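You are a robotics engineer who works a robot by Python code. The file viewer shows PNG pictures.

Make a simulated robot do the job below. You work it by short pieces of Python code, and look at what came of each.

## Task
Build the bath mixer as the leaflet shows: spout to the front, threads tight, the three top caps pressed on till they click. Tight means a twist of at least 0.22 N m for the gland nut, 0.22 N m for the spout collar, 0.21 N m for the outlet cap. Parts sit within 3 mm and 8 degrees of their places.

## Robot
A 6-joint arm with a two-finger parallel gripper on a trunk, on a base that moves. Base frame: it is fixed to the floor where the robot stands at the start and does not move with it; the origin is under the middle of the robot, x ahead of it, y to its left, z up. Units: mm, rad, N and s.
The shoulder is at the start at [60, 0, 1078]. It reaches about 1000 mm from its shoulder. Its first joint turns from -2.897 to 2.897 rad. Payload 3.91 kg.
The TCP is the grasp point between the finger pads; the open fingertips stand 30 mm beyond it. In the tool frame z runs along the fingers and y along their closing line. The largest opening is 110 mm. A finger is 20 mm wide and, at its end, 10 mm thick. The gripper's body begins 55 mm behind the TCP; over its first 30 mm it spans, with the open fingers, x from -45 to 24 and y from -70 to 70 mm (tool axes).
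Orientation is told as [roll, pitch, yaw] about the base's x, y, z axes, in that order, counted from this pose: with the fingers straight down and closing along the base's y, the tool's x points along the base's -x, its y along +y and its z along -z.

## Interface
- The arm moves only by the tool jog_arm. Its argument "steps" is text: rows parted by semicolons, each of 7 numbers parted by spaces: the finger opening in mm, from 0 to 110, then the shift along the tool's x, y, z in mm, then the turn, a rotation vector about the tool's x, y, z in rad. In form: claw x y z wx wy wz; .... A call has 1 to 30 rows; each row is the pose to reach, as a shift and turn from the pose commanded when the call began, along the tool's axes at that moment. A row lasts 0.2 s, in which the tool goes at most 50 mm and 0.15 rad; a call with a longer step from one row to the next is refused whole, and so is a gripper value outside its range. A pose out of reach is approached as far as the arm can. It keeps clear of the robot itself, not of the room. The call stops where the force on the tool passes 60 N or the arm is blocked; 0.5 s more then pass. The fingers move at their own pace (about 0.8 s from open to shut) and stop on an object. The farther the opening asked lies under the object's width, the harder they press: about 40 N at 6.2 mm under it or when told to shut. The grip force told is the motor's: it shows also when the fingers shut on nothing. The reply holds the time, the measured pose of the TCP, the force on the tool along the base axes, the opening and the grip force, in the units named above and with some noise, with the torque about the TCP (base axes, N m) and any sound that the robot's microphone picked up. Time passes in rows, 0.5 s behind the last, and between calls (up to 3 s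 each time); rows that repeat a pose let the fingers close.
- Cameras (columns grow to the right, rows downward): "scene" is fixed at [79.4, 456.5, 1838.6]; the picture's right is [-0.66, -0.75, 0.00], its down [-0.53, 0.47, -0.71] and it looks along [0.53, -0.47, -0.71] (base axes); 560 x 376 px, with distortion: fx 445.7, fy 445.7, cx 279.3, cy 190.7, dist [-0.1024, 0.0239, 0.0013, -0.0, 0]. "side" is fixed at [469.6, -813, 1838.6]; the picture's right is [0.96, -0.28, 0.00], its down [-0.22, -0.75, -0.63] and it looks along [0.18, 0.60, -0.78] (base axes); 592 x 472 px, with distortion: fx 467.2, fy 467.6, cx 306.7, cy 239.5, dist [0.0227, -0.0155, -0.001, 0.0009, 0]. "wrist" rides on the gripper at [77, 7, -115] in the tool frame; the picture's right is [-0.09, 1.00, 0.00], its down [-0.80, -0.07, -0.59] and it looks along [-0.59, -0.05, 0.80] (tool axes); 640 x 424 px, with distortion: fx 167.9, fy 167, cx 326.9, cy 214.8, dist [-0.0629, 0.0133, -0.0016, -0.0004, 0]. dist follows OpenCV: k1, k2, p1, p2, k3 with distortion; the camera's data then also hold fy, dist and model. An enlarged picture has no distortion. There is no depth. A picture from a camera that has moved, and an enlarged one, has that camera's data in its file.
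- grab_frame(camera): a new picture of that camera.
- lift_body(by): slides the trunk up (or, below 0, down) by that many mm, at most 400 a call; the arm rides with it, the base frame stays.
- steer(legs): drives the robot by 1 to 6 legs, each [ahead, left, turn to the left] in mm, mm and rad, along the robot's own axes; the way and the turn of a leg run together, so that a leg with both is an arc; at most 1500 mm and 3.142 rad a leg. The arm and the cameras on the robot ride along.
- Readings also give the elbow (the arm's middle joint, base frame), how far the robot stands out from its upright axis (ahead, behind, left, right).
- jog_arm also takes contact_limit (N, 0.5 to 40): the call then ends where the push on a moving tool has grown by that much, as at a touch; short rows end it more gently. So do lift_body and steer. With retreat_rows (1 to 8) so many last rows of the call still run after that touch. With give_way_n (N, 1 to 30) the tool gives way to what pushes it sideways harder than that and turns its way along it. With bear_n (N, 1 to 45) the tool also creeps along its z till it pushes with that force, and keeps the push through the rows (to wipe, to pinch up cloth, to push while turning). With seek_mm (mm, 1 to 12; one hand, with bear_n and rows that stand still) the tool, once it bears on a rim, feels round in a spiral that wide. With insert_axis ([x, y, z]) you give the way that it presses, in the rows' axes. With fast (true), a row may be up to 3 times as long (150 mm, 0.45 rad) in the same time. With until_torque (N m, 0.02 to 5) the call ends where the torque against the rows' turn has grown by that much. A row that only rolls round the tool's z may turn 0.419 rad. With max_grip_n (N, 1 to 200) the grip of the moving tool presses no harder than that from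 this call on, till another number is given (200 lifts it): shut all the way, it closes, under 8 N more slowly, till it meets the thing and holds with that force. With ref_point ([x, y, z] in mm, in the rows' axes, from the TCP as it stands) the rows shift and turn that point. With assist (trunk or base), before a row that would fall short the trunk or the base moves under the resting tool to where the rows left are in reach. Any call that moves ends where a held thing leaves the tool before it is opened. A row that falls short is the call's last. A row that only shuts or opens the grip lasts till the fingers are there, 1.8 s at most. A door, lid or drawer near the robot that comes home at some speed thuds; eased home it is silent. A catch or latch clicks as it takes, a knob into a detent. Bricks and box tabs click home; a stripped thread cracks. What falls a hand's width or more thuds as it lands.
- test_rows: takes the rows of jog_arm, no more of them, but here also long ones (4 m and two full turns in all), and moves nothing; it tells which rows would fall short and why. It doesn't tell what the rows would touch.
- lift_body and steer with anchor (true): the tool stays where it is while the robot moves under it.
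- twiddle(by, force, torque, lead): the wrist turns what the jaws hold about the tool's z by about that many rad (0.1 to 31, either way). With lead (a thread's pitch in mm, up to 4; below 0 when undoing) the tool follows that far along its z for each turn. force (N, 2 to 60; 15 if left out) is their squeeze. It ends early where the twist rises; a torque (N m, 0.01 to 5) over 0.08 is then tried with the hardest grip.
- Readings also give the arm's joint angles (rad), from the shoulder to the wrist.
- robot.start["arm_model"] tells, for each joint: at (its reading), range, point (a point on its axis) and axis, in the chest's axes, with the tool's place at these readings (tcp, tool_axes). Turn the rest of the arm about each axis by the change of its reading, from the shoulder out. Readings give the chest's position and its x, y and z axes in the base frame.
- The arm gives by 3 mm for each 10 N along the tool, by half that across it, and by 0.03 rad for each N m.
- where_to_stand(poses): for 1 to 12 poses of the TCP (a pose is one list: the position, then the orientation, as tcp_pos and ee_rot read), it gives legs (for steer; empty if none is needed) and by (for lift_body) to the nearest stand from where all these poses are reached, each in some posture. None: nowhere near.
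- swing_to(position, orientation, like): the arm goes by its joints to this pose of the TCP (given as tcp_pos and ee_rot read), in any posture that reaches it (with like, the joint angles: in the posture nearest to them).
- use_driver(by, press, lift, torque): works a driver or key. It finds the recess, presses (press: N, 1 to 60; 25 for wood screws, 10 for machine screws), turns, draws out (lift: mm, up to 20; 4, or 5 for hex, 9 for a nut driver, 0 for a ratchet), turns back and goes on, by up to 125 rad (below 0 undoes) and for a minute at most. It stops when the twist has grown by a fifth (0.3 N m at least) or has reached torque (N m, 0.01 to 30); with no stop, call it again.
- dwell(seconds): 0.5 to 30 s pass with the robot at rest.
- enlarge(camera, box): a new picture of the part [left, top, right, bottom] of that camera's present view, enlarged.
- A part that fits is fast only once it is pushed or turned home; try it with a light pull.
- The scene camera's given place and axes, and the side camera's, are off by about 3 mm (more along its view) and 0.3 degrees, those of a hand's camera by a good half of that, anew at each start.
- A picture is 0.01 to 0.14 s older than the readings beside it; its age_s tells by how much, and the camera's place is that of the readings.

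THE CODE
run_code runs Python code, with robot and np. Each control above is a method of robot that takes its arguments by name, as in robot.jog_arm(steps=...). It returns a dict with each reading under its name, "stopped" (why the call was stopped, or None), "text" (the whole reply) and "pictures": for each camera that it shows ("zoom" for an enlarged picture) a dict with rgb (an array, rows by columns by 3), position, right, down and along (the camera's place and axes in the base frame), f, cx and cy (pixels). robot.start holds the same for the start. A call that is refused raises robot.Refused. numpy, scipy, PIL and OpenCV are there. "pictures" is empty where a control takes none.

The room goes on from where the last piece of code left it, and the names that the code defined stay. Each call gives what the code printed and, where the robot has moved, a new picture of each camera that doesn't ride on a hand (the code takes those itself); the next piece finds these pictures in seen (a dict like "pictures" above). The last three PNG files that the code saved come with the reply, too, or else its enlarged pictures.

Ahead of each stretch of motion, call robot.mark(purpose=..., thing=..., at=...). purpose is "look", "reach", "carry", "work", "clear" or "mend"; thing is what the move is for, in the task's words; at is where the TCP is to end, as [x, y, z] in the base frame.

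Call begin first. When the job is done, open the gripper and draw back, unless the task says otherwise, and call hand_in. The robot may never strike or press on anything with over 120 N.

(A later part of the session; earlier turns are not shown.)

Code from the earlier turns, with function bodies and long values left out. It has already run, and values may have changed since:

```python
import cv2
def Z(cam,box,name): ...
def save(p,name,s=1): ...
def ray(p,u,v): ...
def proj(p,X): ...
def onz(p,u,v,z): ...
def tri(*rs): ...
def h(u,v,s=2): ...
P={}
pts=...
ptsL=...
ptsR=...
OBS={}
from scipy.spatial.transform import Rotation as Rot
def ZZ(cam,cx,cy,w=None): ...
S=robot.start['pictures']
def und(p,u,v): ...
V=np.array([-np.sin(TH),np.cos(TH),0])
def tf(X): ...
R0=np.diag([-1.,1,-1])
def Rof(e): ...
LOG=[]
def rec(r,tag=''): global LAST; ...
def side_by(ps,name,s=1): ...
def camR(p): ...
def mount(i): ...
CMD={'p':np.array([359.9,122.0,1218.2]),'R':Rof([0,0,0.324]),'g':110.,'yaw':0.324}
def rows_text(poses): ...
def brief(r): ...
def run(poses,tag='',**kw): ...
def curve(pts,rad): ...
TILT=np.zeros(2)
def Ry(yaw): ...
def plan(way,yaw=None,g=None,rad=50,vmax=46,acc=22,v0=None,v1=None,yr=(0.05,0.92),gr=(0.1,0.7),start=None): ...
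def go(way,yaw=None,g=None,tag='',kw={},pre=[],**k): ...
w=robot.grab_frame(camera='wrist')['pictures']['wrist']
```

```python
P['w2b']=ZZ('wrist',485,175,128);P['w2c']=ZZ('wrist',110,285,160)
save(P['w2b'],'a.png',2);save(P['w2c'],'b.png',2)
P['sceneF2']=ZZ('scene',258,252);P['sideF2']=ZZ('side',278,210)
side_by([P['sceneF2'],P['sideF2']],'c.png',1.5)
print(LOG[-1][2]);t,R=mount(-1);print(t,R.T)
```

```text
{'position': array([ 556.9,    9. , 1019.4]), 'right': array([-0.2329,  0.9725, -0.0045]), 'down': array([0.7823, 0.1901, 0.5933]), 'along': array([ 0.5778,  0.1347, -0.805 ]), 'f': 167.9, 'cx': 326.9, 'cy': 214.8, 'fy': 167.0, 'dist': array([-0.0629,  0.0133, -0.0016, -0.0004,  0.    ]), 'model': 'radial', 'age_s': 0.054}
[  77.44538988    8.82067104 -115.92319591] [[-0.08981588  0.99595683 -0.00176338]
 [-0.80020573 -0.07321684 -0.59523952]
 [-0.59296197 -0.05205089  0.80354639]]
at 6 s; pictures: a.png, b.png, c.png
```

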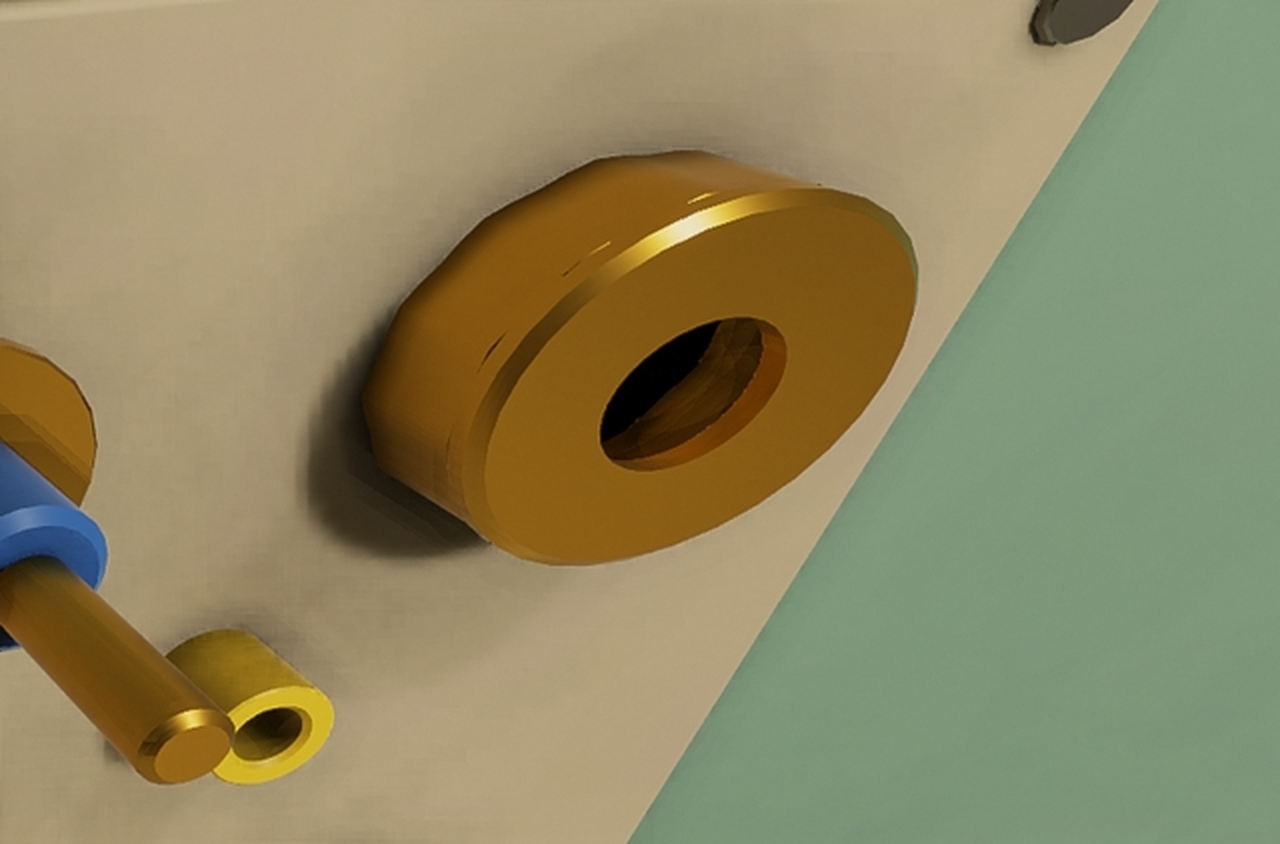

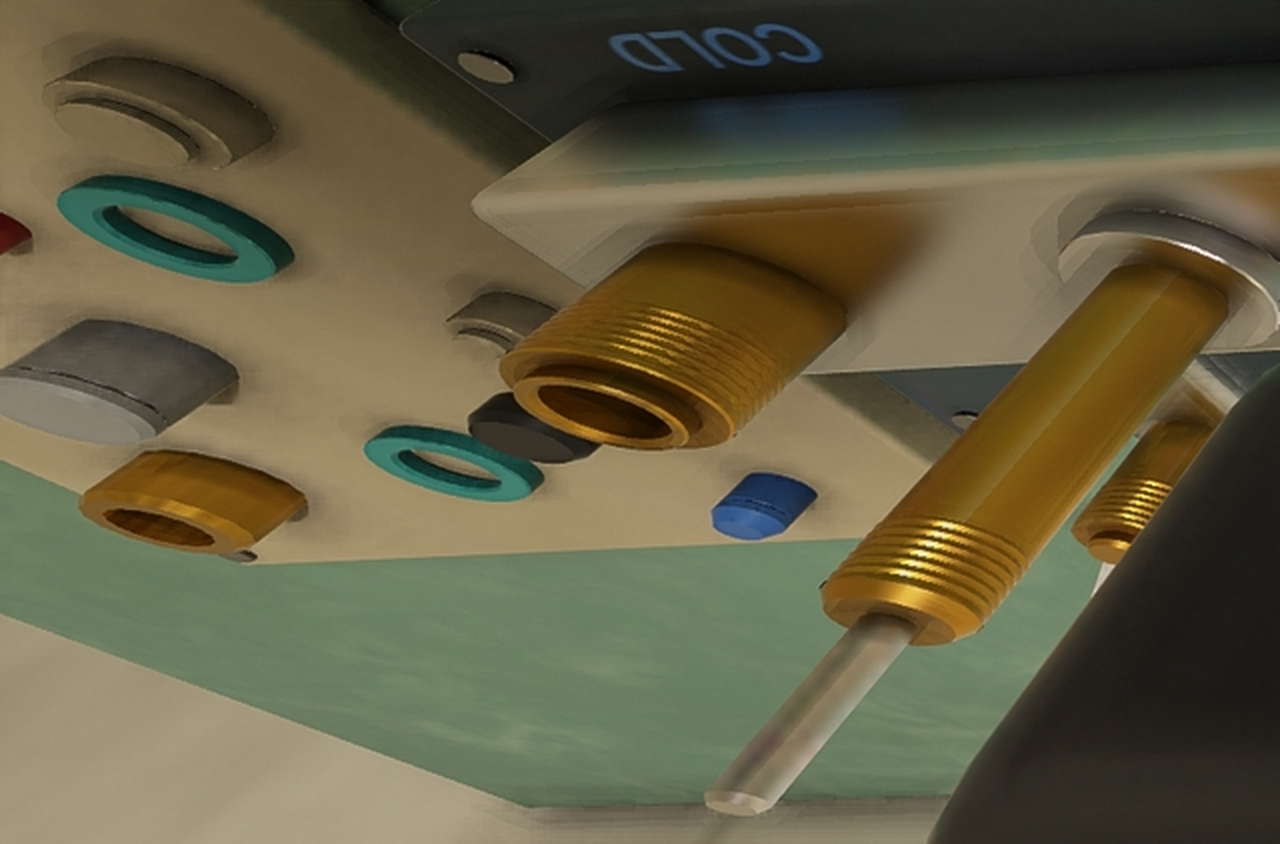

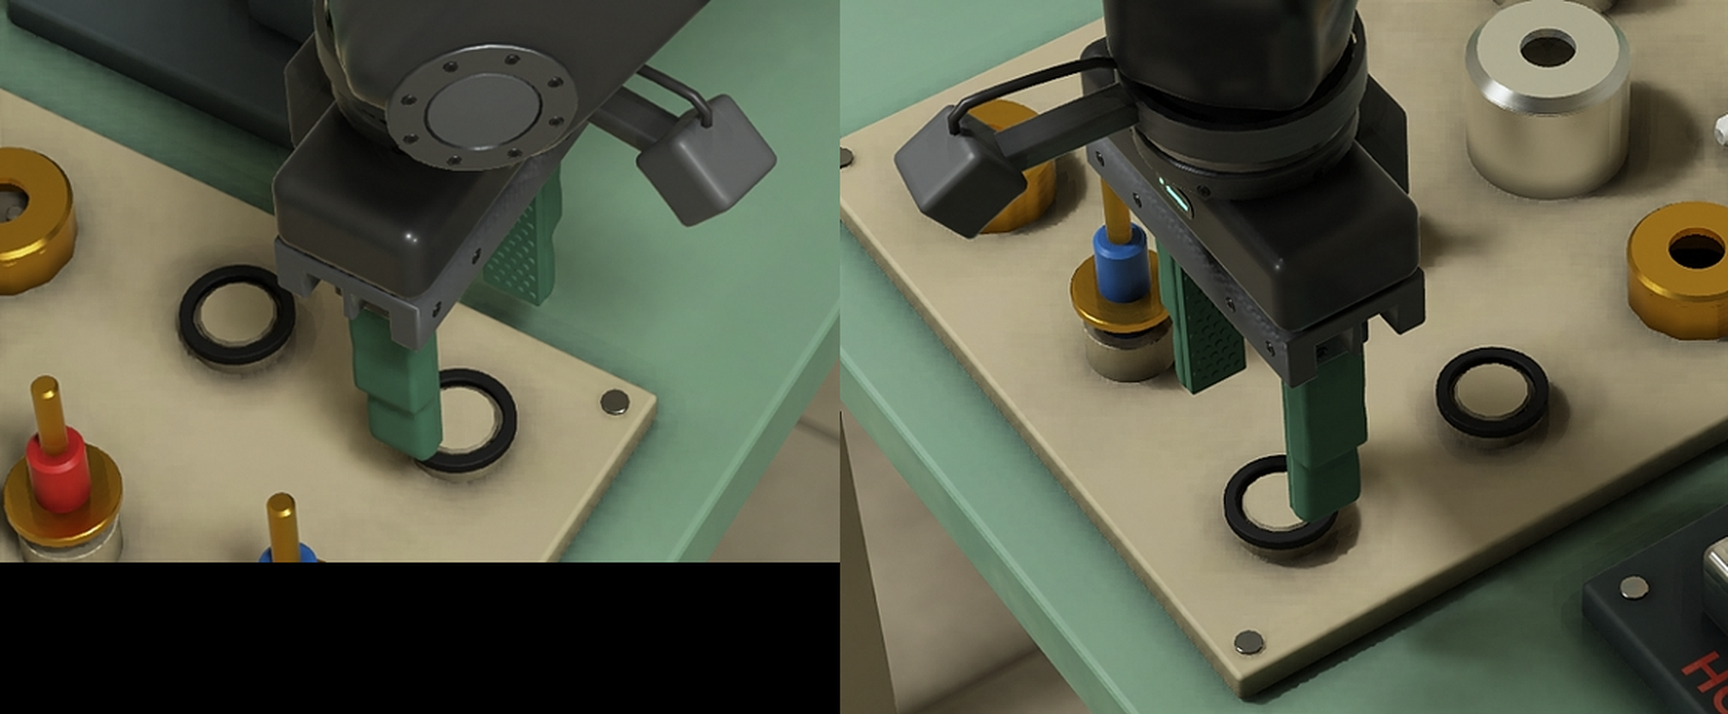

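```python
from scipy.optimize import least_squares
for k in P:
    if 'cam' not in P[k]: P[k]['cam']='side' if k.startswith('side') else 'scene'
OB=[] # (picname, shot, landmark, u,v, sigma_px)
def add(pic,shot,d,s=2,sig=0.6,x0=0):
    for k,uv in d.items(): OB.append((pic,shot,k,*h(uv[0]-x0,uv[1],s),uv[2] if len(uv)>2 else sig))
for pp,s1,s2 in((pts,'sideM','sceneM'),(ptsL,'sideL','sceneL'),(ptsR,'sideR','sceneR')):
    add(s1,None,{k:v[0] for k,v in pp.items()});add(s2,None,{k:v[1] for k,v in pp.items()})
add('sceneR',None,{'R4':(1033,308),'scrCB':(136,532),'scrCF':(460,656),'cold':(293,585),'pin':(149,618)})
add('sideR',None,{'scrCF':(180,178),'scrCB':(429,12)});add('sideL',None,{'scrHF':(788,796),'scrHB':(1101,624),'hot':(985,732)})
add('wf1',0,{'L1':(986,510),'nutA':(930,657)})
add('w1a',1,{'L1':(1042,172),'nutA':(913,321),'slvA':(831,452),'hdlA':(958,610),'blue':(585,471),'orA':(311,351),'orB':(373,556)})
add('w1b',1,{'R1':(831,121),'R4':(134,177),'R3':(770,739),'scrCF':(1156,356),'ped1':(783,229),'ped2':(934,400),'ped3':(1066,547),'orange':(685,281),'tealA':(898,470),'tealB':(975,656),'ocap':(790,591),'collar':(775,696),'spout':(518,586),'capR':(752,477,1.5),'knob':(1089,607,1.5),'capB':(1173,692,1.5)},sig=.8)
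add('w2a',2,{'L4':(229,121),'orA':(642,478,2)},sig=1)
add('w2b',2,{'nutA':(694,394,2.5),'blue':(191,753),'slvA':(270,733)},sig=1.2)
add('w2c',2,{'scrCF':(486,67),'cold':(601,414,1.5),'pin':(736,804),'capB':(742,524,2),'collar':(160,530,1.5)},sig=1)
# finger corners: name F<sx><sy>
add('wf1',0,{'F+-':(806,128),'F--':(870,322)},sig=1);add('wf2',0,{'F++':(397,140),'F-+':(368,348)},sig=1)
add('w2a',2,{'F+-':(286,537),'F--':(327,741),'F++':(971,481)},sig=1)
add('sceneF2',2,{'F+-':(538,305)},1.5,1.5);add('sideF2',2,{'F++':(1194,394),'F-+':(1245,371)},1.5,1.5,840)
add('sceneF1',1,{'F+-':(735,53)},1.5,1.5);add('sideF1',1,{'F++':(1181,395)},1.5,1.5,840);add('sideF0',0,{'F++':(658,455),'F-+':(727,446)},2,1.5)
GOP={0:110,1:110,2:54}
M0R=Rot.from_matrix([mount(i)[1] for i in range(len(LOG))]).mean().as_matrix();M0t=np.array([77.,7,-115])
LM={k:tri(*v)[0] for k,v in OBS.items()};LM['R4']=np.array([828,-646,830.])
FIX={'scene':S['scene'],'side':S['side']}
def ex(v): return Rot.from_rotvec(v).as_matrix()
SAMEZ=[['L1','L2','L3','L4','R1','R2','R3','R4'],['scrHF','scrHB','scrCF','scrCB'],['hot','cold'],['nutA','nutB'],['slvA','slvB'],['hdlA','hdlB'],['shrA','shrB'],['blue','red'],['orA','orB'],['tealA','tealB'],['ped1','ped2'],['capR','capB']]
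def BA(st=0.3,sr=0.0007,verbose=True):
    global CAL
    names=list(LM);shots=sorted({o[1] for o in OB if o[1] is not None})
    x0=np.r_[np.zeros(26),np.zeros(6*len(shots)),np.concatenate([LM[k] for k in names])]
    camRs={k:camR(P[k]) for k in {o[0] for o in OB}}
    LR=[(camR(w),w['position'],Rof(r['ee_rot']),np.array(r['tcp_pos'])) for _,r,w in LOG]
    def unpack(x):
        c={'scene':x[0:6],'side':x[6:12],'wrist':x[12:18],'mount':x[18:24],'fw':9.6+x[24],'fe':.6+x[25]}
        c['shot']={s:x[26+6*i:32+6*i] for i,s in enumerate(shots)}
        n=26+6*len(shots);c['lm']={k:x[n+3*i:n+3*i+3] for i,k in enumerate(names)}
        return c
    def res(x,det=False):
        c=unpack(x);out=[];MR=M0R@ex(c['mount'][3:]/1000);Mt=M0t+c['mount'][:3]
        nom={};tool={}
        for s in shots:
            R,p=LR[s][:2];d=c['shot'][s];nom[s]=(R@ex(d[3:]/1000),p+d[:3])
            Rt=nom[s][0]@MR.T;tool[s]=(Rt,nom[s][1]-Rt@Mt)
        E={k:ex(c[k][3:]/1000) for k in('scene','side','wrist')}
        for pic,s,k,u,v,sg in OB:
            p=P[pic];cam=p['cam']
            R,t=nom[s] if cam=='wrist' else (camRs[pic],p['position'])
            t=t+R@c[cam][:3];R=R@E[cam]
            if k[0]=='F':
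                X=tool[s][1]+tool[s][0]@np.array([(1 if k[1]=='+' else -1)*c['fw'],(1 if k[2]=='+' else -1)*(GOP[s]/2+c['fe']),30])
            else: X=c['lm'][k]
            q=R.T@(X-t);out+=[(p['cx']+p['f']*q[0]/q[2]-u)/sg,(p['cy']+p['f']*q[1]/q[2]-v)/sg]
        if det: return np.array(out).reshape(-1,2)
        out+=list(c['scene']/[2,2,4,4,4,4])+list(c['side']/[2,2,4,4,4,4])+list(c['wrist']/[1.2,1.2,2,2.5,2.5,2.5])
        out+=list(c['mount']/[.3,.3,.3,3,3,3])+[x[24]/.4,x[25]/.5]
        for s in shots: out+=list(c['shot'][s]/([st]*3+[sr*1000]*3))
        for R,p,Rr,pr in LR:
            Rt=R@MR.T;out+=list((p-Rt@Mt-pr)/1.0)+list(Rot.from_matrix(Rt.T@Rr).as_rotvec()/0.002)
        for g in SAMEZ:
            zs=np.array([c['lm'][k][2] for k in g]);out+=list((zs-zs.mean())/.1)
        return np.array(out)
    so=least_squares(res,x0,loss='soft_l1',f_scale=2,x_scale=1.0)
    CAL=unpack(so.x);LM.update({k:v.copy() for k,v in CAL['lm'].items()})
    e=res(so.x,True)
    if verbose:
        print('cost',so.cost,'rms',np.sqrt((e**2).mean()))
        for k in('scene','side','wrist','mount','fw','fe'): print(k,np.round(CAL[k],2))
        for s in shots: print('shot',s,CAL['shot'][s].round(2))
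        for o,r in zip(OB,e):
            if np.abs(r).max()>2: print(o[:3],r.round(1))
BA()
for k,v in LM.items(): print(k,v.round(1),tf(v).round(1))
```

```text
cost 50.372842985451925 rms 0.49016333737910706
scene [ 0.94  0.38 -1.44  0.    0.81  2.25]
side [ 0.51 -0.31  2.62  0.96  2.52 -0.96]
wrist [-1.01 -0.71  0.59 -1.58  4.01 -0.14]
mount [ 0.19  0.09  0.12  0.47  0.4  -0.69]
fw 9.59
fe 0.58
shot 0 [-0.02 -0.33 -0.04  0.09 -1.67  0.12]
shot 1 [-0.04  0.64  0.19 -0.48  2.09  0.24]
shot 2 [ 0.06 -0.16 -0.14  0.14  0.1  -0.11]
scrHF [731.8 -33.3 836.4] [-42.  150.7 836.4]
scrHB [864.8  11.8 836.4] [ 98.5 150.3 836.4]
scrCF [ 829.1 -320.9  836.4] [ -43.1 -152.9  836.4]
scrCB [ 962.6 -275.8  836.4] [  97.8 -153.5  836.4]
pin [ 821.  -163.4  956.6] [ 3.000e-01 -1.300e+00  9.566e+02]
hot [788.6 -69.3 892.5] [1.000e-01 9.830e+01 8.925e+02]
cold [ 852.9 -257.7  892.5] [-1.000e-01 -1.008e+02  8.925e+02]
out [ 908.6 -188.7  886.4] [ 75.  -53.6 886.4]
L1 [531.8 223.2 832.4] [-148.   458.2  832.4]
L2 [824.6 322.6 832.4] [161.2 457.3 832.4]
L3 [906.3  81.7 832.4] [160.4 203.  832.4]
L4 [613.8 -17.3 832.4] [-148.4  204.1  832.4]
nutA [577.8 196.6 851.3] [-113.2  418.1  851.3]
nutB [789.2  85.2 851.3] [ 50.7 244.2 851.3]
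slvA [632.1 184.9 847.4] [-65.5 389.5 847.4]
slvB [874.  106.2 847.4] [137.8 236.6 847.4]
hdlA [681.3 239.  851.4] [ -1.5 424.7 851.4]
hdlB [843.  149.4 851.3] [122.5 287.6 851.3]
shrA [789.2 246.3 874.8] [103.  396.7 874.8]
shrB [762.5 164.8 874.8] [ 51.3 328.2 874.8]
blue [606.5 111.7 913. ] [-113.5  328.5  913. ]
red [681.9 137.  913. ] [-34.  328.1 913. ]
orA [635.2  26.6 842.4] [-113.9  238.7  842.4]
orB [710.8  52.2 842.4] [-34.  238.4 842.4]
R1 [ 745.1 -405.3  832.4] [-149.8 -205.5  832.4]
R2 [1038.  -306.3  832.4] [ 159.2 -206.8  832.4]
R3 [1119.7 -547.2  832.4] [ 158.5 -461.2  832.4]
capB [1028.3 -354.2  843.3] [ 134.6 -248.9  843.3]
knob [ 966.6 -368.6  851.1] [  71.5 -242.6  851.1]
capR [ 926.7 -482.6  843.3] [  -3.1 -337.5  843.3]
ocap [ 986.2 -483.8  849. ] [  52.7 -357.9  849. ]
collar [1064.7 -516.9  846.6] [ 116.3 -414.6  846.6]
tealA [ 917.6 -434.2  835.1] [   3.9 -288.7  835.1]
tealB [1032.2 -438.4  835.1] [ 111.  -329.8  835.1]
orange [ 831.3 -477.6  835. ] [ -91.8 -301.9  835. ]
spout [ 973.4 -554.9  872.5] [  17.6 -421.   872.5]
ped1 [ 789.5 -427.5  842.2] [-115.  -240.9  842.2]
ped2 [ 865.  -401.7  842.2] [ -35.3 -241.   842.2]
ped3 [ 940.2 -375.9  842. ] [  44.2 -241.   842. ]
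R4 [ 827.2 -646.6  832.4] [-150.4 -460.4  832.4]
at 6 s; pictures: none, as the robot has not moved
```

```python
from scipy.ndimage import map_coordinates, gaussian_filter
np.set_printoptions(suppress=True,precision=2,linewidth=150)
def cal(p,cam=None,fix=None):
    if p.get('calib'): return p
    cam=cam or p['cam'];R=camR(p);t=np.array(p['position'],float)
    if fix is not None: R=R@ex(fix[3:]/1000);t=t+fix[:3]
    c=CAL[cam];t=t+R@c[:3];R=R@ex(c[3:]/1000)
    q=dict(p);q.update(position=t,right=R[:,0],down=R[:,1],along=R[:,2],calib=True,cam=cam);return q
def toolpose(w=None,fix=None):
    w=w or LOG[-1][2];R=camR(w);t=np.array(w['position'],float)
    if fix is not None: R=R@ex(fix[3:]/1000);t=t+fix[:3]
    MR=M0R@ex(CAL['mount'][3:]/1000);Mt=M0t+CAL['mount'][:3]
    Rt=R@MR.T;return Rt,t-Rt@Mt
def eul(Rt): return Rot.from_matrix(Rt@R0.T).as_euler('xyz')
def circ(c,r,n=120,R=None,a0=0,a1=2*np.pi):
    a=np.linspace(a0,a1,n);q=np.stack([r*np.cos(a),r*np.sin(a),0*a],1)
    return np.array(c)+(q if R is None else q@R.T)
def overlay(p,curves,c=None,half=None,s=3,cols=None):
    p=cal(p);im=p['rgb']
    x0=y0=0
    if c is not None:
        uv=proj(p,c);k=half*p['f']/((np.array(c)-p['position'])@p['along'])
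        s=400/k
        x0,y0=uv[0]-k,uv[1]-k
        M=np.array([[s,0,-x0*s],[0,s,-y0*s]]);im=cv2.warpAffine(im,M,(800,800),flags=cv2.INTER_CUBIC)
    else:
        M=np.array([[s,0,0],[0,s,0]],float);im=cv2.warpAffine(im,M,(int(im.shape[1]*s),int(im.shape[0]*s)),flags=cv2.INTER_CUBIC)
    im=np.ascontiguousarray(im)
    C=cols or[(255,0,255),(0,255,255),(0,255,0),(255,255,255),(255,60,60),(80,140,255)]
    for i,cv in enumerate(curves):
        uv=(proj(p,cv)-[x0,y0])*s
        for q in uv[::2]: cv2.circle(im,(int(round(q[0]*16)),int(round(q[1]*16))),16,C[i%len(C)],-1,cv2.LINE_AA,4)
    return im
def look(cam,X,w=None):
    p=robot.grab_frame(camera=cam)['pictures'][cam];uv=proj(cal(p,cam),X)
    return ZZ(cam,uv[0],uv[1],w)
def prof(c,lst): return [circ([c[0],c[1],z],r) for r,z in lst]
c=LM['cold'];cv=prof(c,[(10,892.5),(13,892.5),(18,889.5),(18,860)])
P['sideCold']=look('side',c);P['sceneCold']=look('scene',c)
side_by([overlay(P['sideCold'],cv,c-[0,0,15],32),overlay(P['w2c'],cv,c-[0,0,15],40)],'a.png')
c=LM['pin'];cv=prof(c,[(3,956.6),(10,930),(19,865),(19,860)])
P['sidePin']=look('side',c-[0,0,40])
side_by([overlay(P['sidePin'],cv,c-[0,0,50],55),overlay(P['w2c'],cv,c-[0,0,50],75)],'b.png')
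c=LM['orA'];cv=prof(c,[(18,841.5),(14,842.4),(18,838.5),(16,831.4)])
side_by([overlay(P['w2a'],cv,c,24),overlay(P['sideF2'],prof(LM['orB'],[(18,841.5),(14,842.4),(18,838.5),(16,831.4)]),LM['orB'],24)],'c.png')
Rt,tt=toolpose();print(tt,eul(Rt)*1000)
```

```text
[632.45  26.01 904.47] [ -6.64   1.32 323.15]
at 6 s; pictures: a.png, b.png, c.png
```

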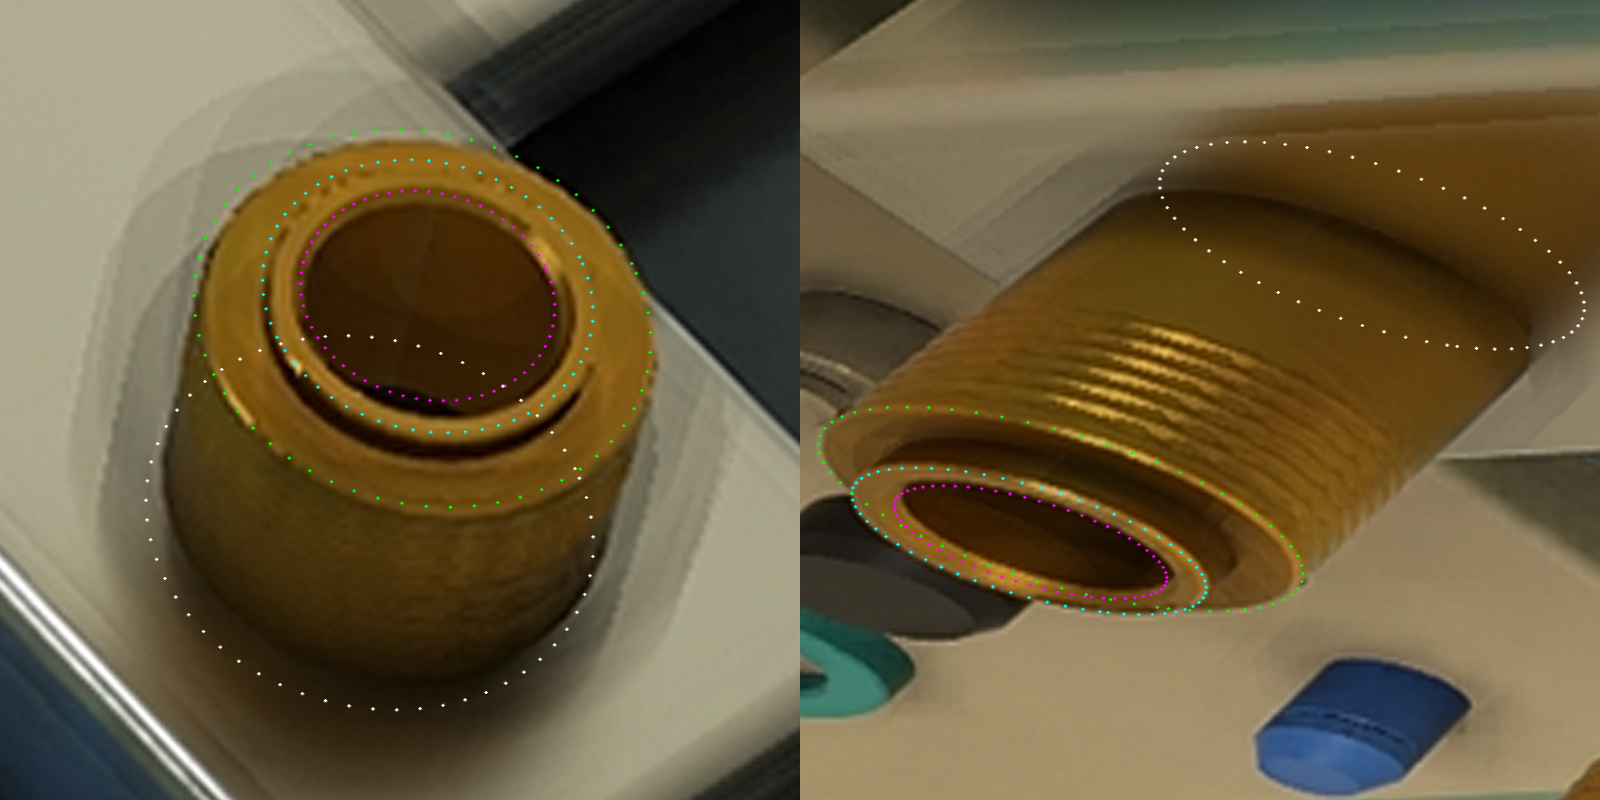

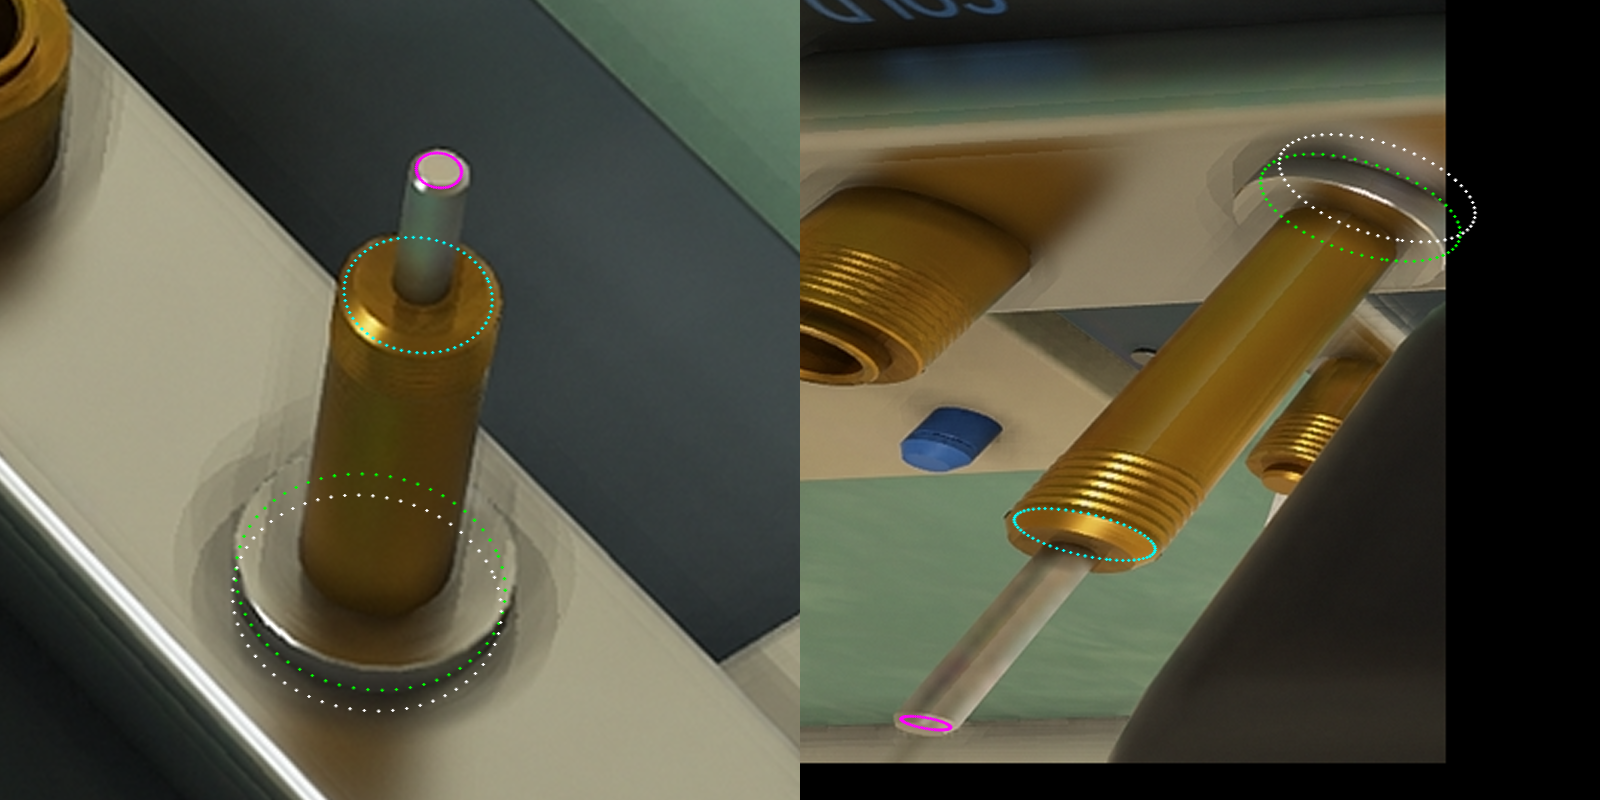

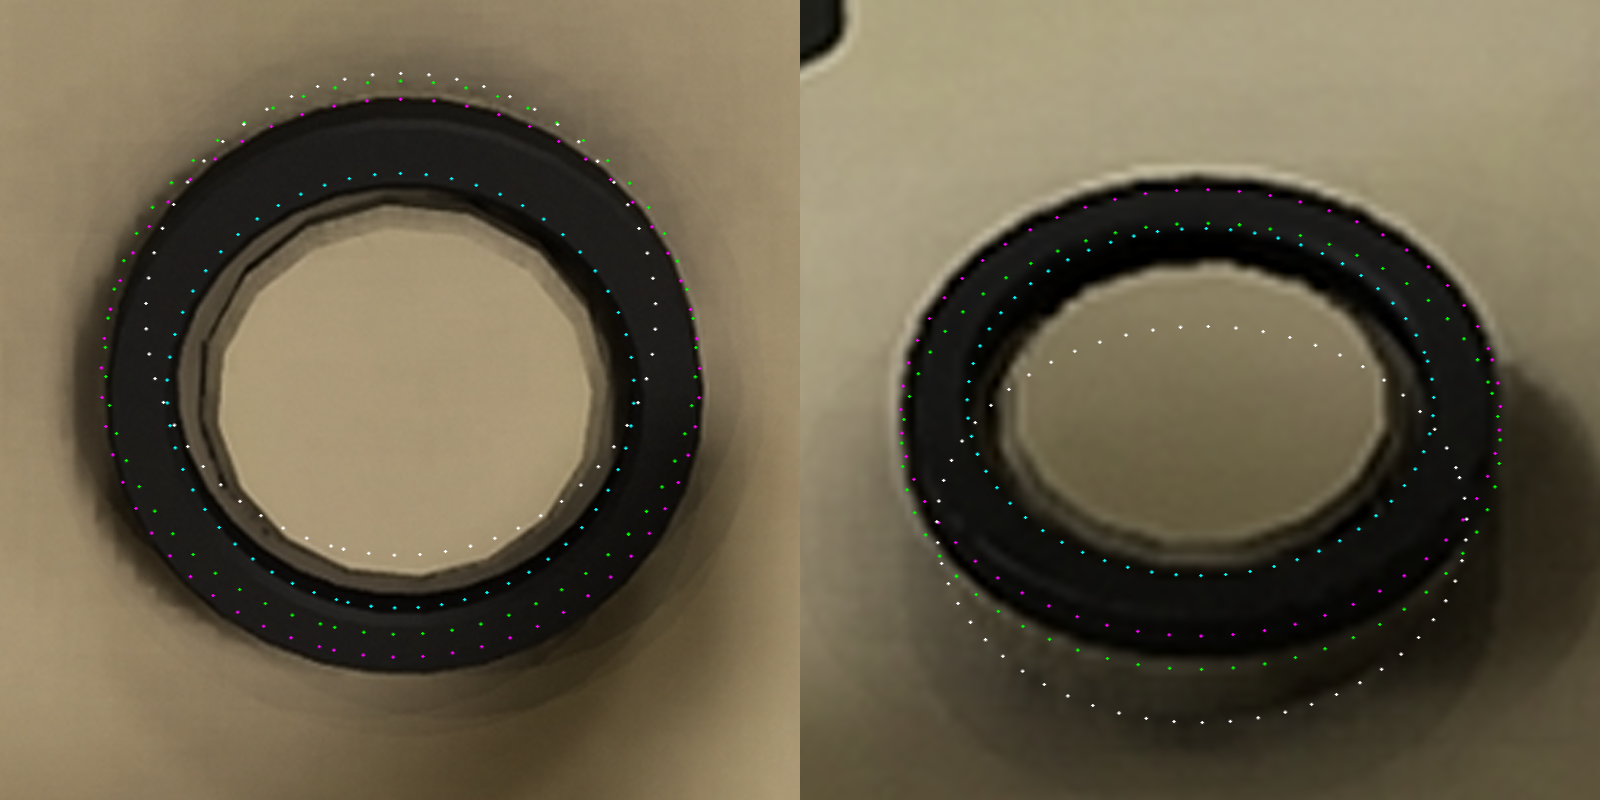

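```python
def sync(fix=None):
    Rt,tt=toolpose(fix=fix);CMD['p']=tt.copy();CMD['R']=Rt.copy()
    y=eul(Rt)[2];CMD['yaw']=y+2*np.pi*round((CMD['yaw']-y)/(2*np.pi))
def where():
    Rt,tt=toolpose();print('cam-TCP',tt.round(2),'eul mrad',(eul(Rt)*1000).round(1),'err vs cmd',(tt-CMD['p']).round(2));return Rt,tt
def grasp(p,g,yaw=None,gopen=None,tag='',via=[],**k):
    ps,yaw=plan(via+[p],yaw,gopen,**{'acc':14,'v1':5,**k})
    ps.append(ps[-1]);ps.append((g,ps[-1][1],ps[-1][2]))
    r=run(ps,tag);CMD['yaw']=yaw;where();return r
sync()
c=LM['orA']+V*0.15
r=grasp([c[0],c[1],869.9],33.5,yaw=0.33,gopen=46,tag='grasp_orA')
P['w3a']=ZZ('wrist',327,195,107);save(P['w3a'],'a.png',2)
P['sideF3']=look('side',c);P['sceneF3']=look('scene',c)
cv=prof(c,[(17.9,842.5),(17.9,839.8)])
side_by([overlay(P['sideF3'],cv,c,35),overlay(P['sceneF3'],cv,c,35)],'b.png')
```

```text
t 8.2 | tcp_pos [636.1, 25.6, 868.8] | ee_rot [0.004, 0.003, 0.334] | wrist_force [0.7, -0.1, 0.2] | moment [-0.03, -0.02, -0.01] | grip_width 35.1 | finger_force 11.4 | J -0.665 0.648 | stopped None
   >> mean force: [0.01, 0.01, 0.0]
   >> joints allow a turn about the tool's z of: [2.269, -3.665]
cam-TCP [636.98  25.51 870.32] eul mrad [  2.2   3.7 332.8] err vs cmd [ 1.85 -1.27  0.42]
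at 8 s; pictures: scene, side, a.png, b.png
```

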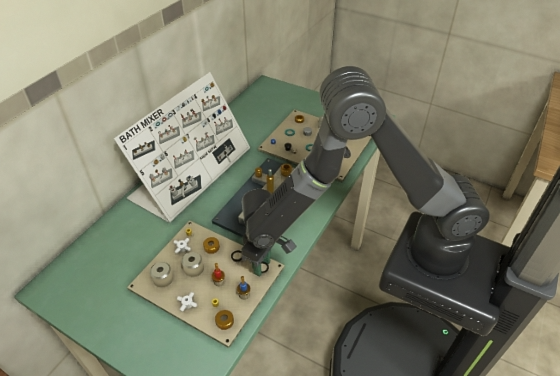

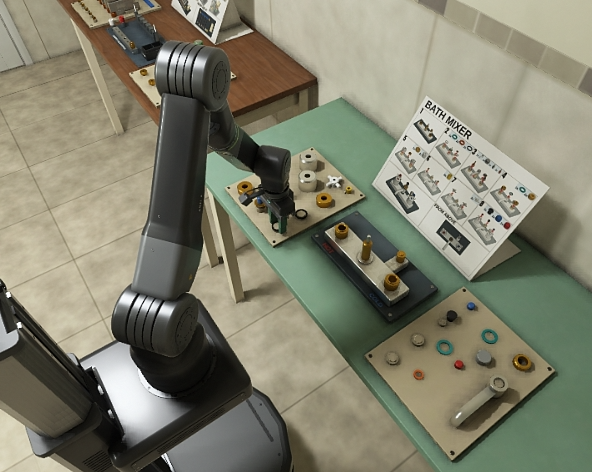

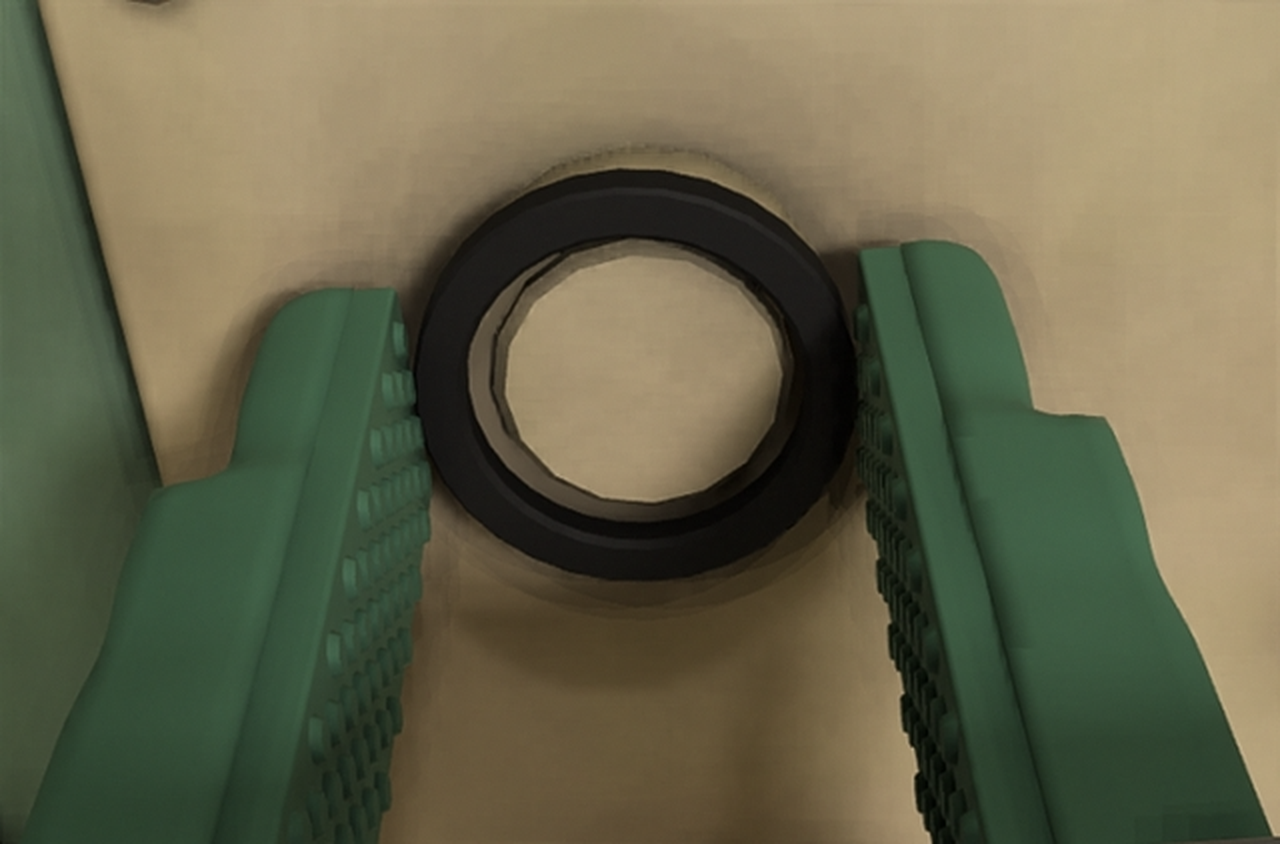

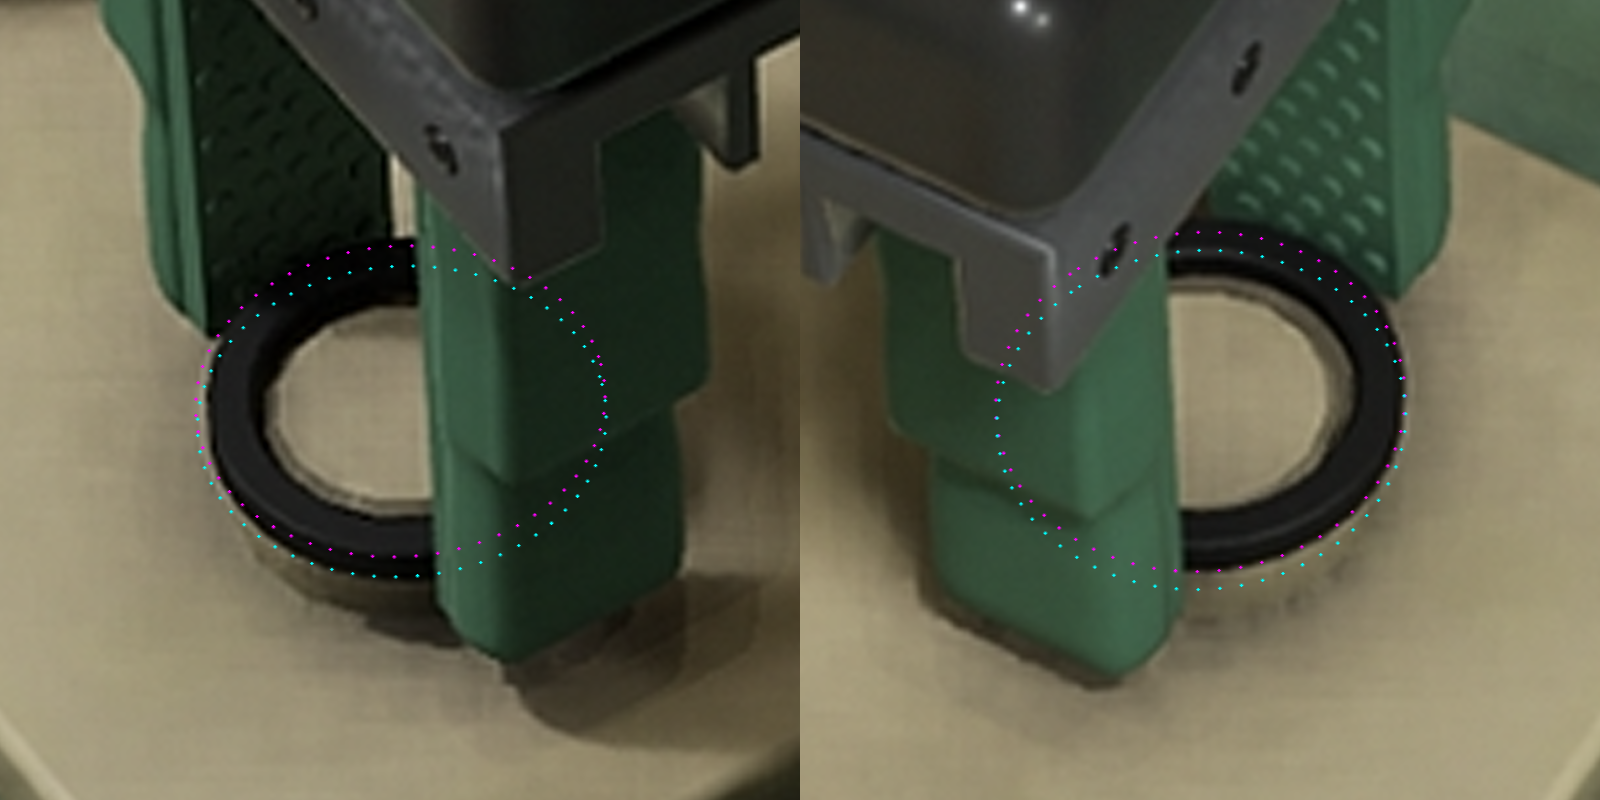

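```python
def samp(p,X,sig=0.6):
    key='_g%.1f'%sig
    if key not in p: p[key]=gaussian_filter(p['rgb'].astype(float),(sig,sig,0))
    uv=proj(p,X);return np.stack([map_coordinates(p[key][:,:,k],[uv[...,1],uv[...,0]],order=1,mode='nearest') for k in range(3)],-1)
def edges(p,c,r,rng=1.2,R=None,angs=None,pol=0,feat=None):
    R=np.eye(3) if R is None else R
    a=np.radians(np.arange(0,360,3.) if angs is None else np.concatenate([np.arange(x,y,2.) for x,y in angs]))
    rr=r+np.linspace(-rng,rng,81)
    D=np.stack([np.cos(a),np.sin(a),0*a],1)@R.T
    X=np.array(c)+D[:,None,:]*rr[None,:,None]
    I=samp(p,X)
    if feat is not None: I=feat(I)[...,None]
    G=np.gradient(gaussian_filter(I,(0.5,1.5,0)),axis=1)
    g=np.linalg.norm(G,axis=2) if pol==0 else pol*G.mean(2)
    i=g[:,2:-2].argmax(1)+2
    return a,rr[i],g[np.arange(len(a)),i]
def fitc(p,c,r,rng=1.2,R=None,angs=None,pol=0,free=True,feat=None,it=3,pr=True):
    p=cal(p);c=np.array(c,float);Rm=np.eye(3) if R is None else R
    for k in range(it):
        a,rr,g=edges(p,c,r,rng if k==0 else max(.6,rng*.6**k),Rm,angs,pol,feat)
        w=np.sqrt(np.clip(g/np.percentile(g,70),0,1))
        f=lambda x:w*(x[0]*np.cos(a)+x[1]*np.sin(a)+r+(x[2] if free else 0)-rr)
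        so=least_squares(f,np.zeros(3),loss='cauchy',f_scale=.12)
        c=c+Rm@[so.x[0],so.x[1],0];r=r+(so.x[2] if free else 0)
    e=np.abs(f(so.x))
    if pr: print('  fit c',c.round(2),'r %.2f'%r,'mad %.3f inl %.2f'%(np.median(e),(e<.2).mean()))
    return c,r
c=LM['orA']
for k in('w2a','w3a'):
    fitc(P[k],c,11.3,1.5,pol=-1)
fitc(cal(P['w2a'],fix=CAL['shot'][2]),c,11.3,1.5,pol=-1)
for k in('sideL','sceneL','sideF3','sceneF3'):
    fitc(P[k],c,11.3,1.5,pol=-1)
Rt,tt=toolpose()
cv=prof(c,[(17.9,842.5),(17.9,839.8),(11.3,842.4)])
def fingers(Rt,tt,g):
    return [tt+np.array([[x,s*(g/2+.58),30] for x in np.linspace(-9.6,9.6,30)]+[[9.6,s*(g/2+.58),z] for z in np.linspace(30,15,30)])@Rt.T for s in(-1,1)]
cv+=fingers(Rt,tt,35.1)
side_by([overlay(P['w3a'],cv,c,26),overlay(P['sideF3'],cv,c,26)],'a.png');save(overlay(P['sceneF3'],cv,c,26),'b.png')
```

```text
fit c [634.86  26.82 842.44] r 11.79 mad 0.112 inl 0.74
  fit c [635.75  25.49 842.44] r 11.72 mad 0.129 inl 0.74
  fit c [635.57  26.82 842.44] r 11.12 mad 0.038 inl 0.99
  fit c [634.99  26.74 842.44] r 11.36 mad 0.146 inl 0.57
  fit c [634.84  27.13 842.44] r 11.97 mad 0.192 inl 0.51
  fit c [634.79  26.66 842.44] r 10.83 mad 0.173 inl 0.54
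  fit c [635.21  27.02 842.44] r 11.36 mad 0.110 inl 0.72
at 8 s; pictures: a.png, b.png
```

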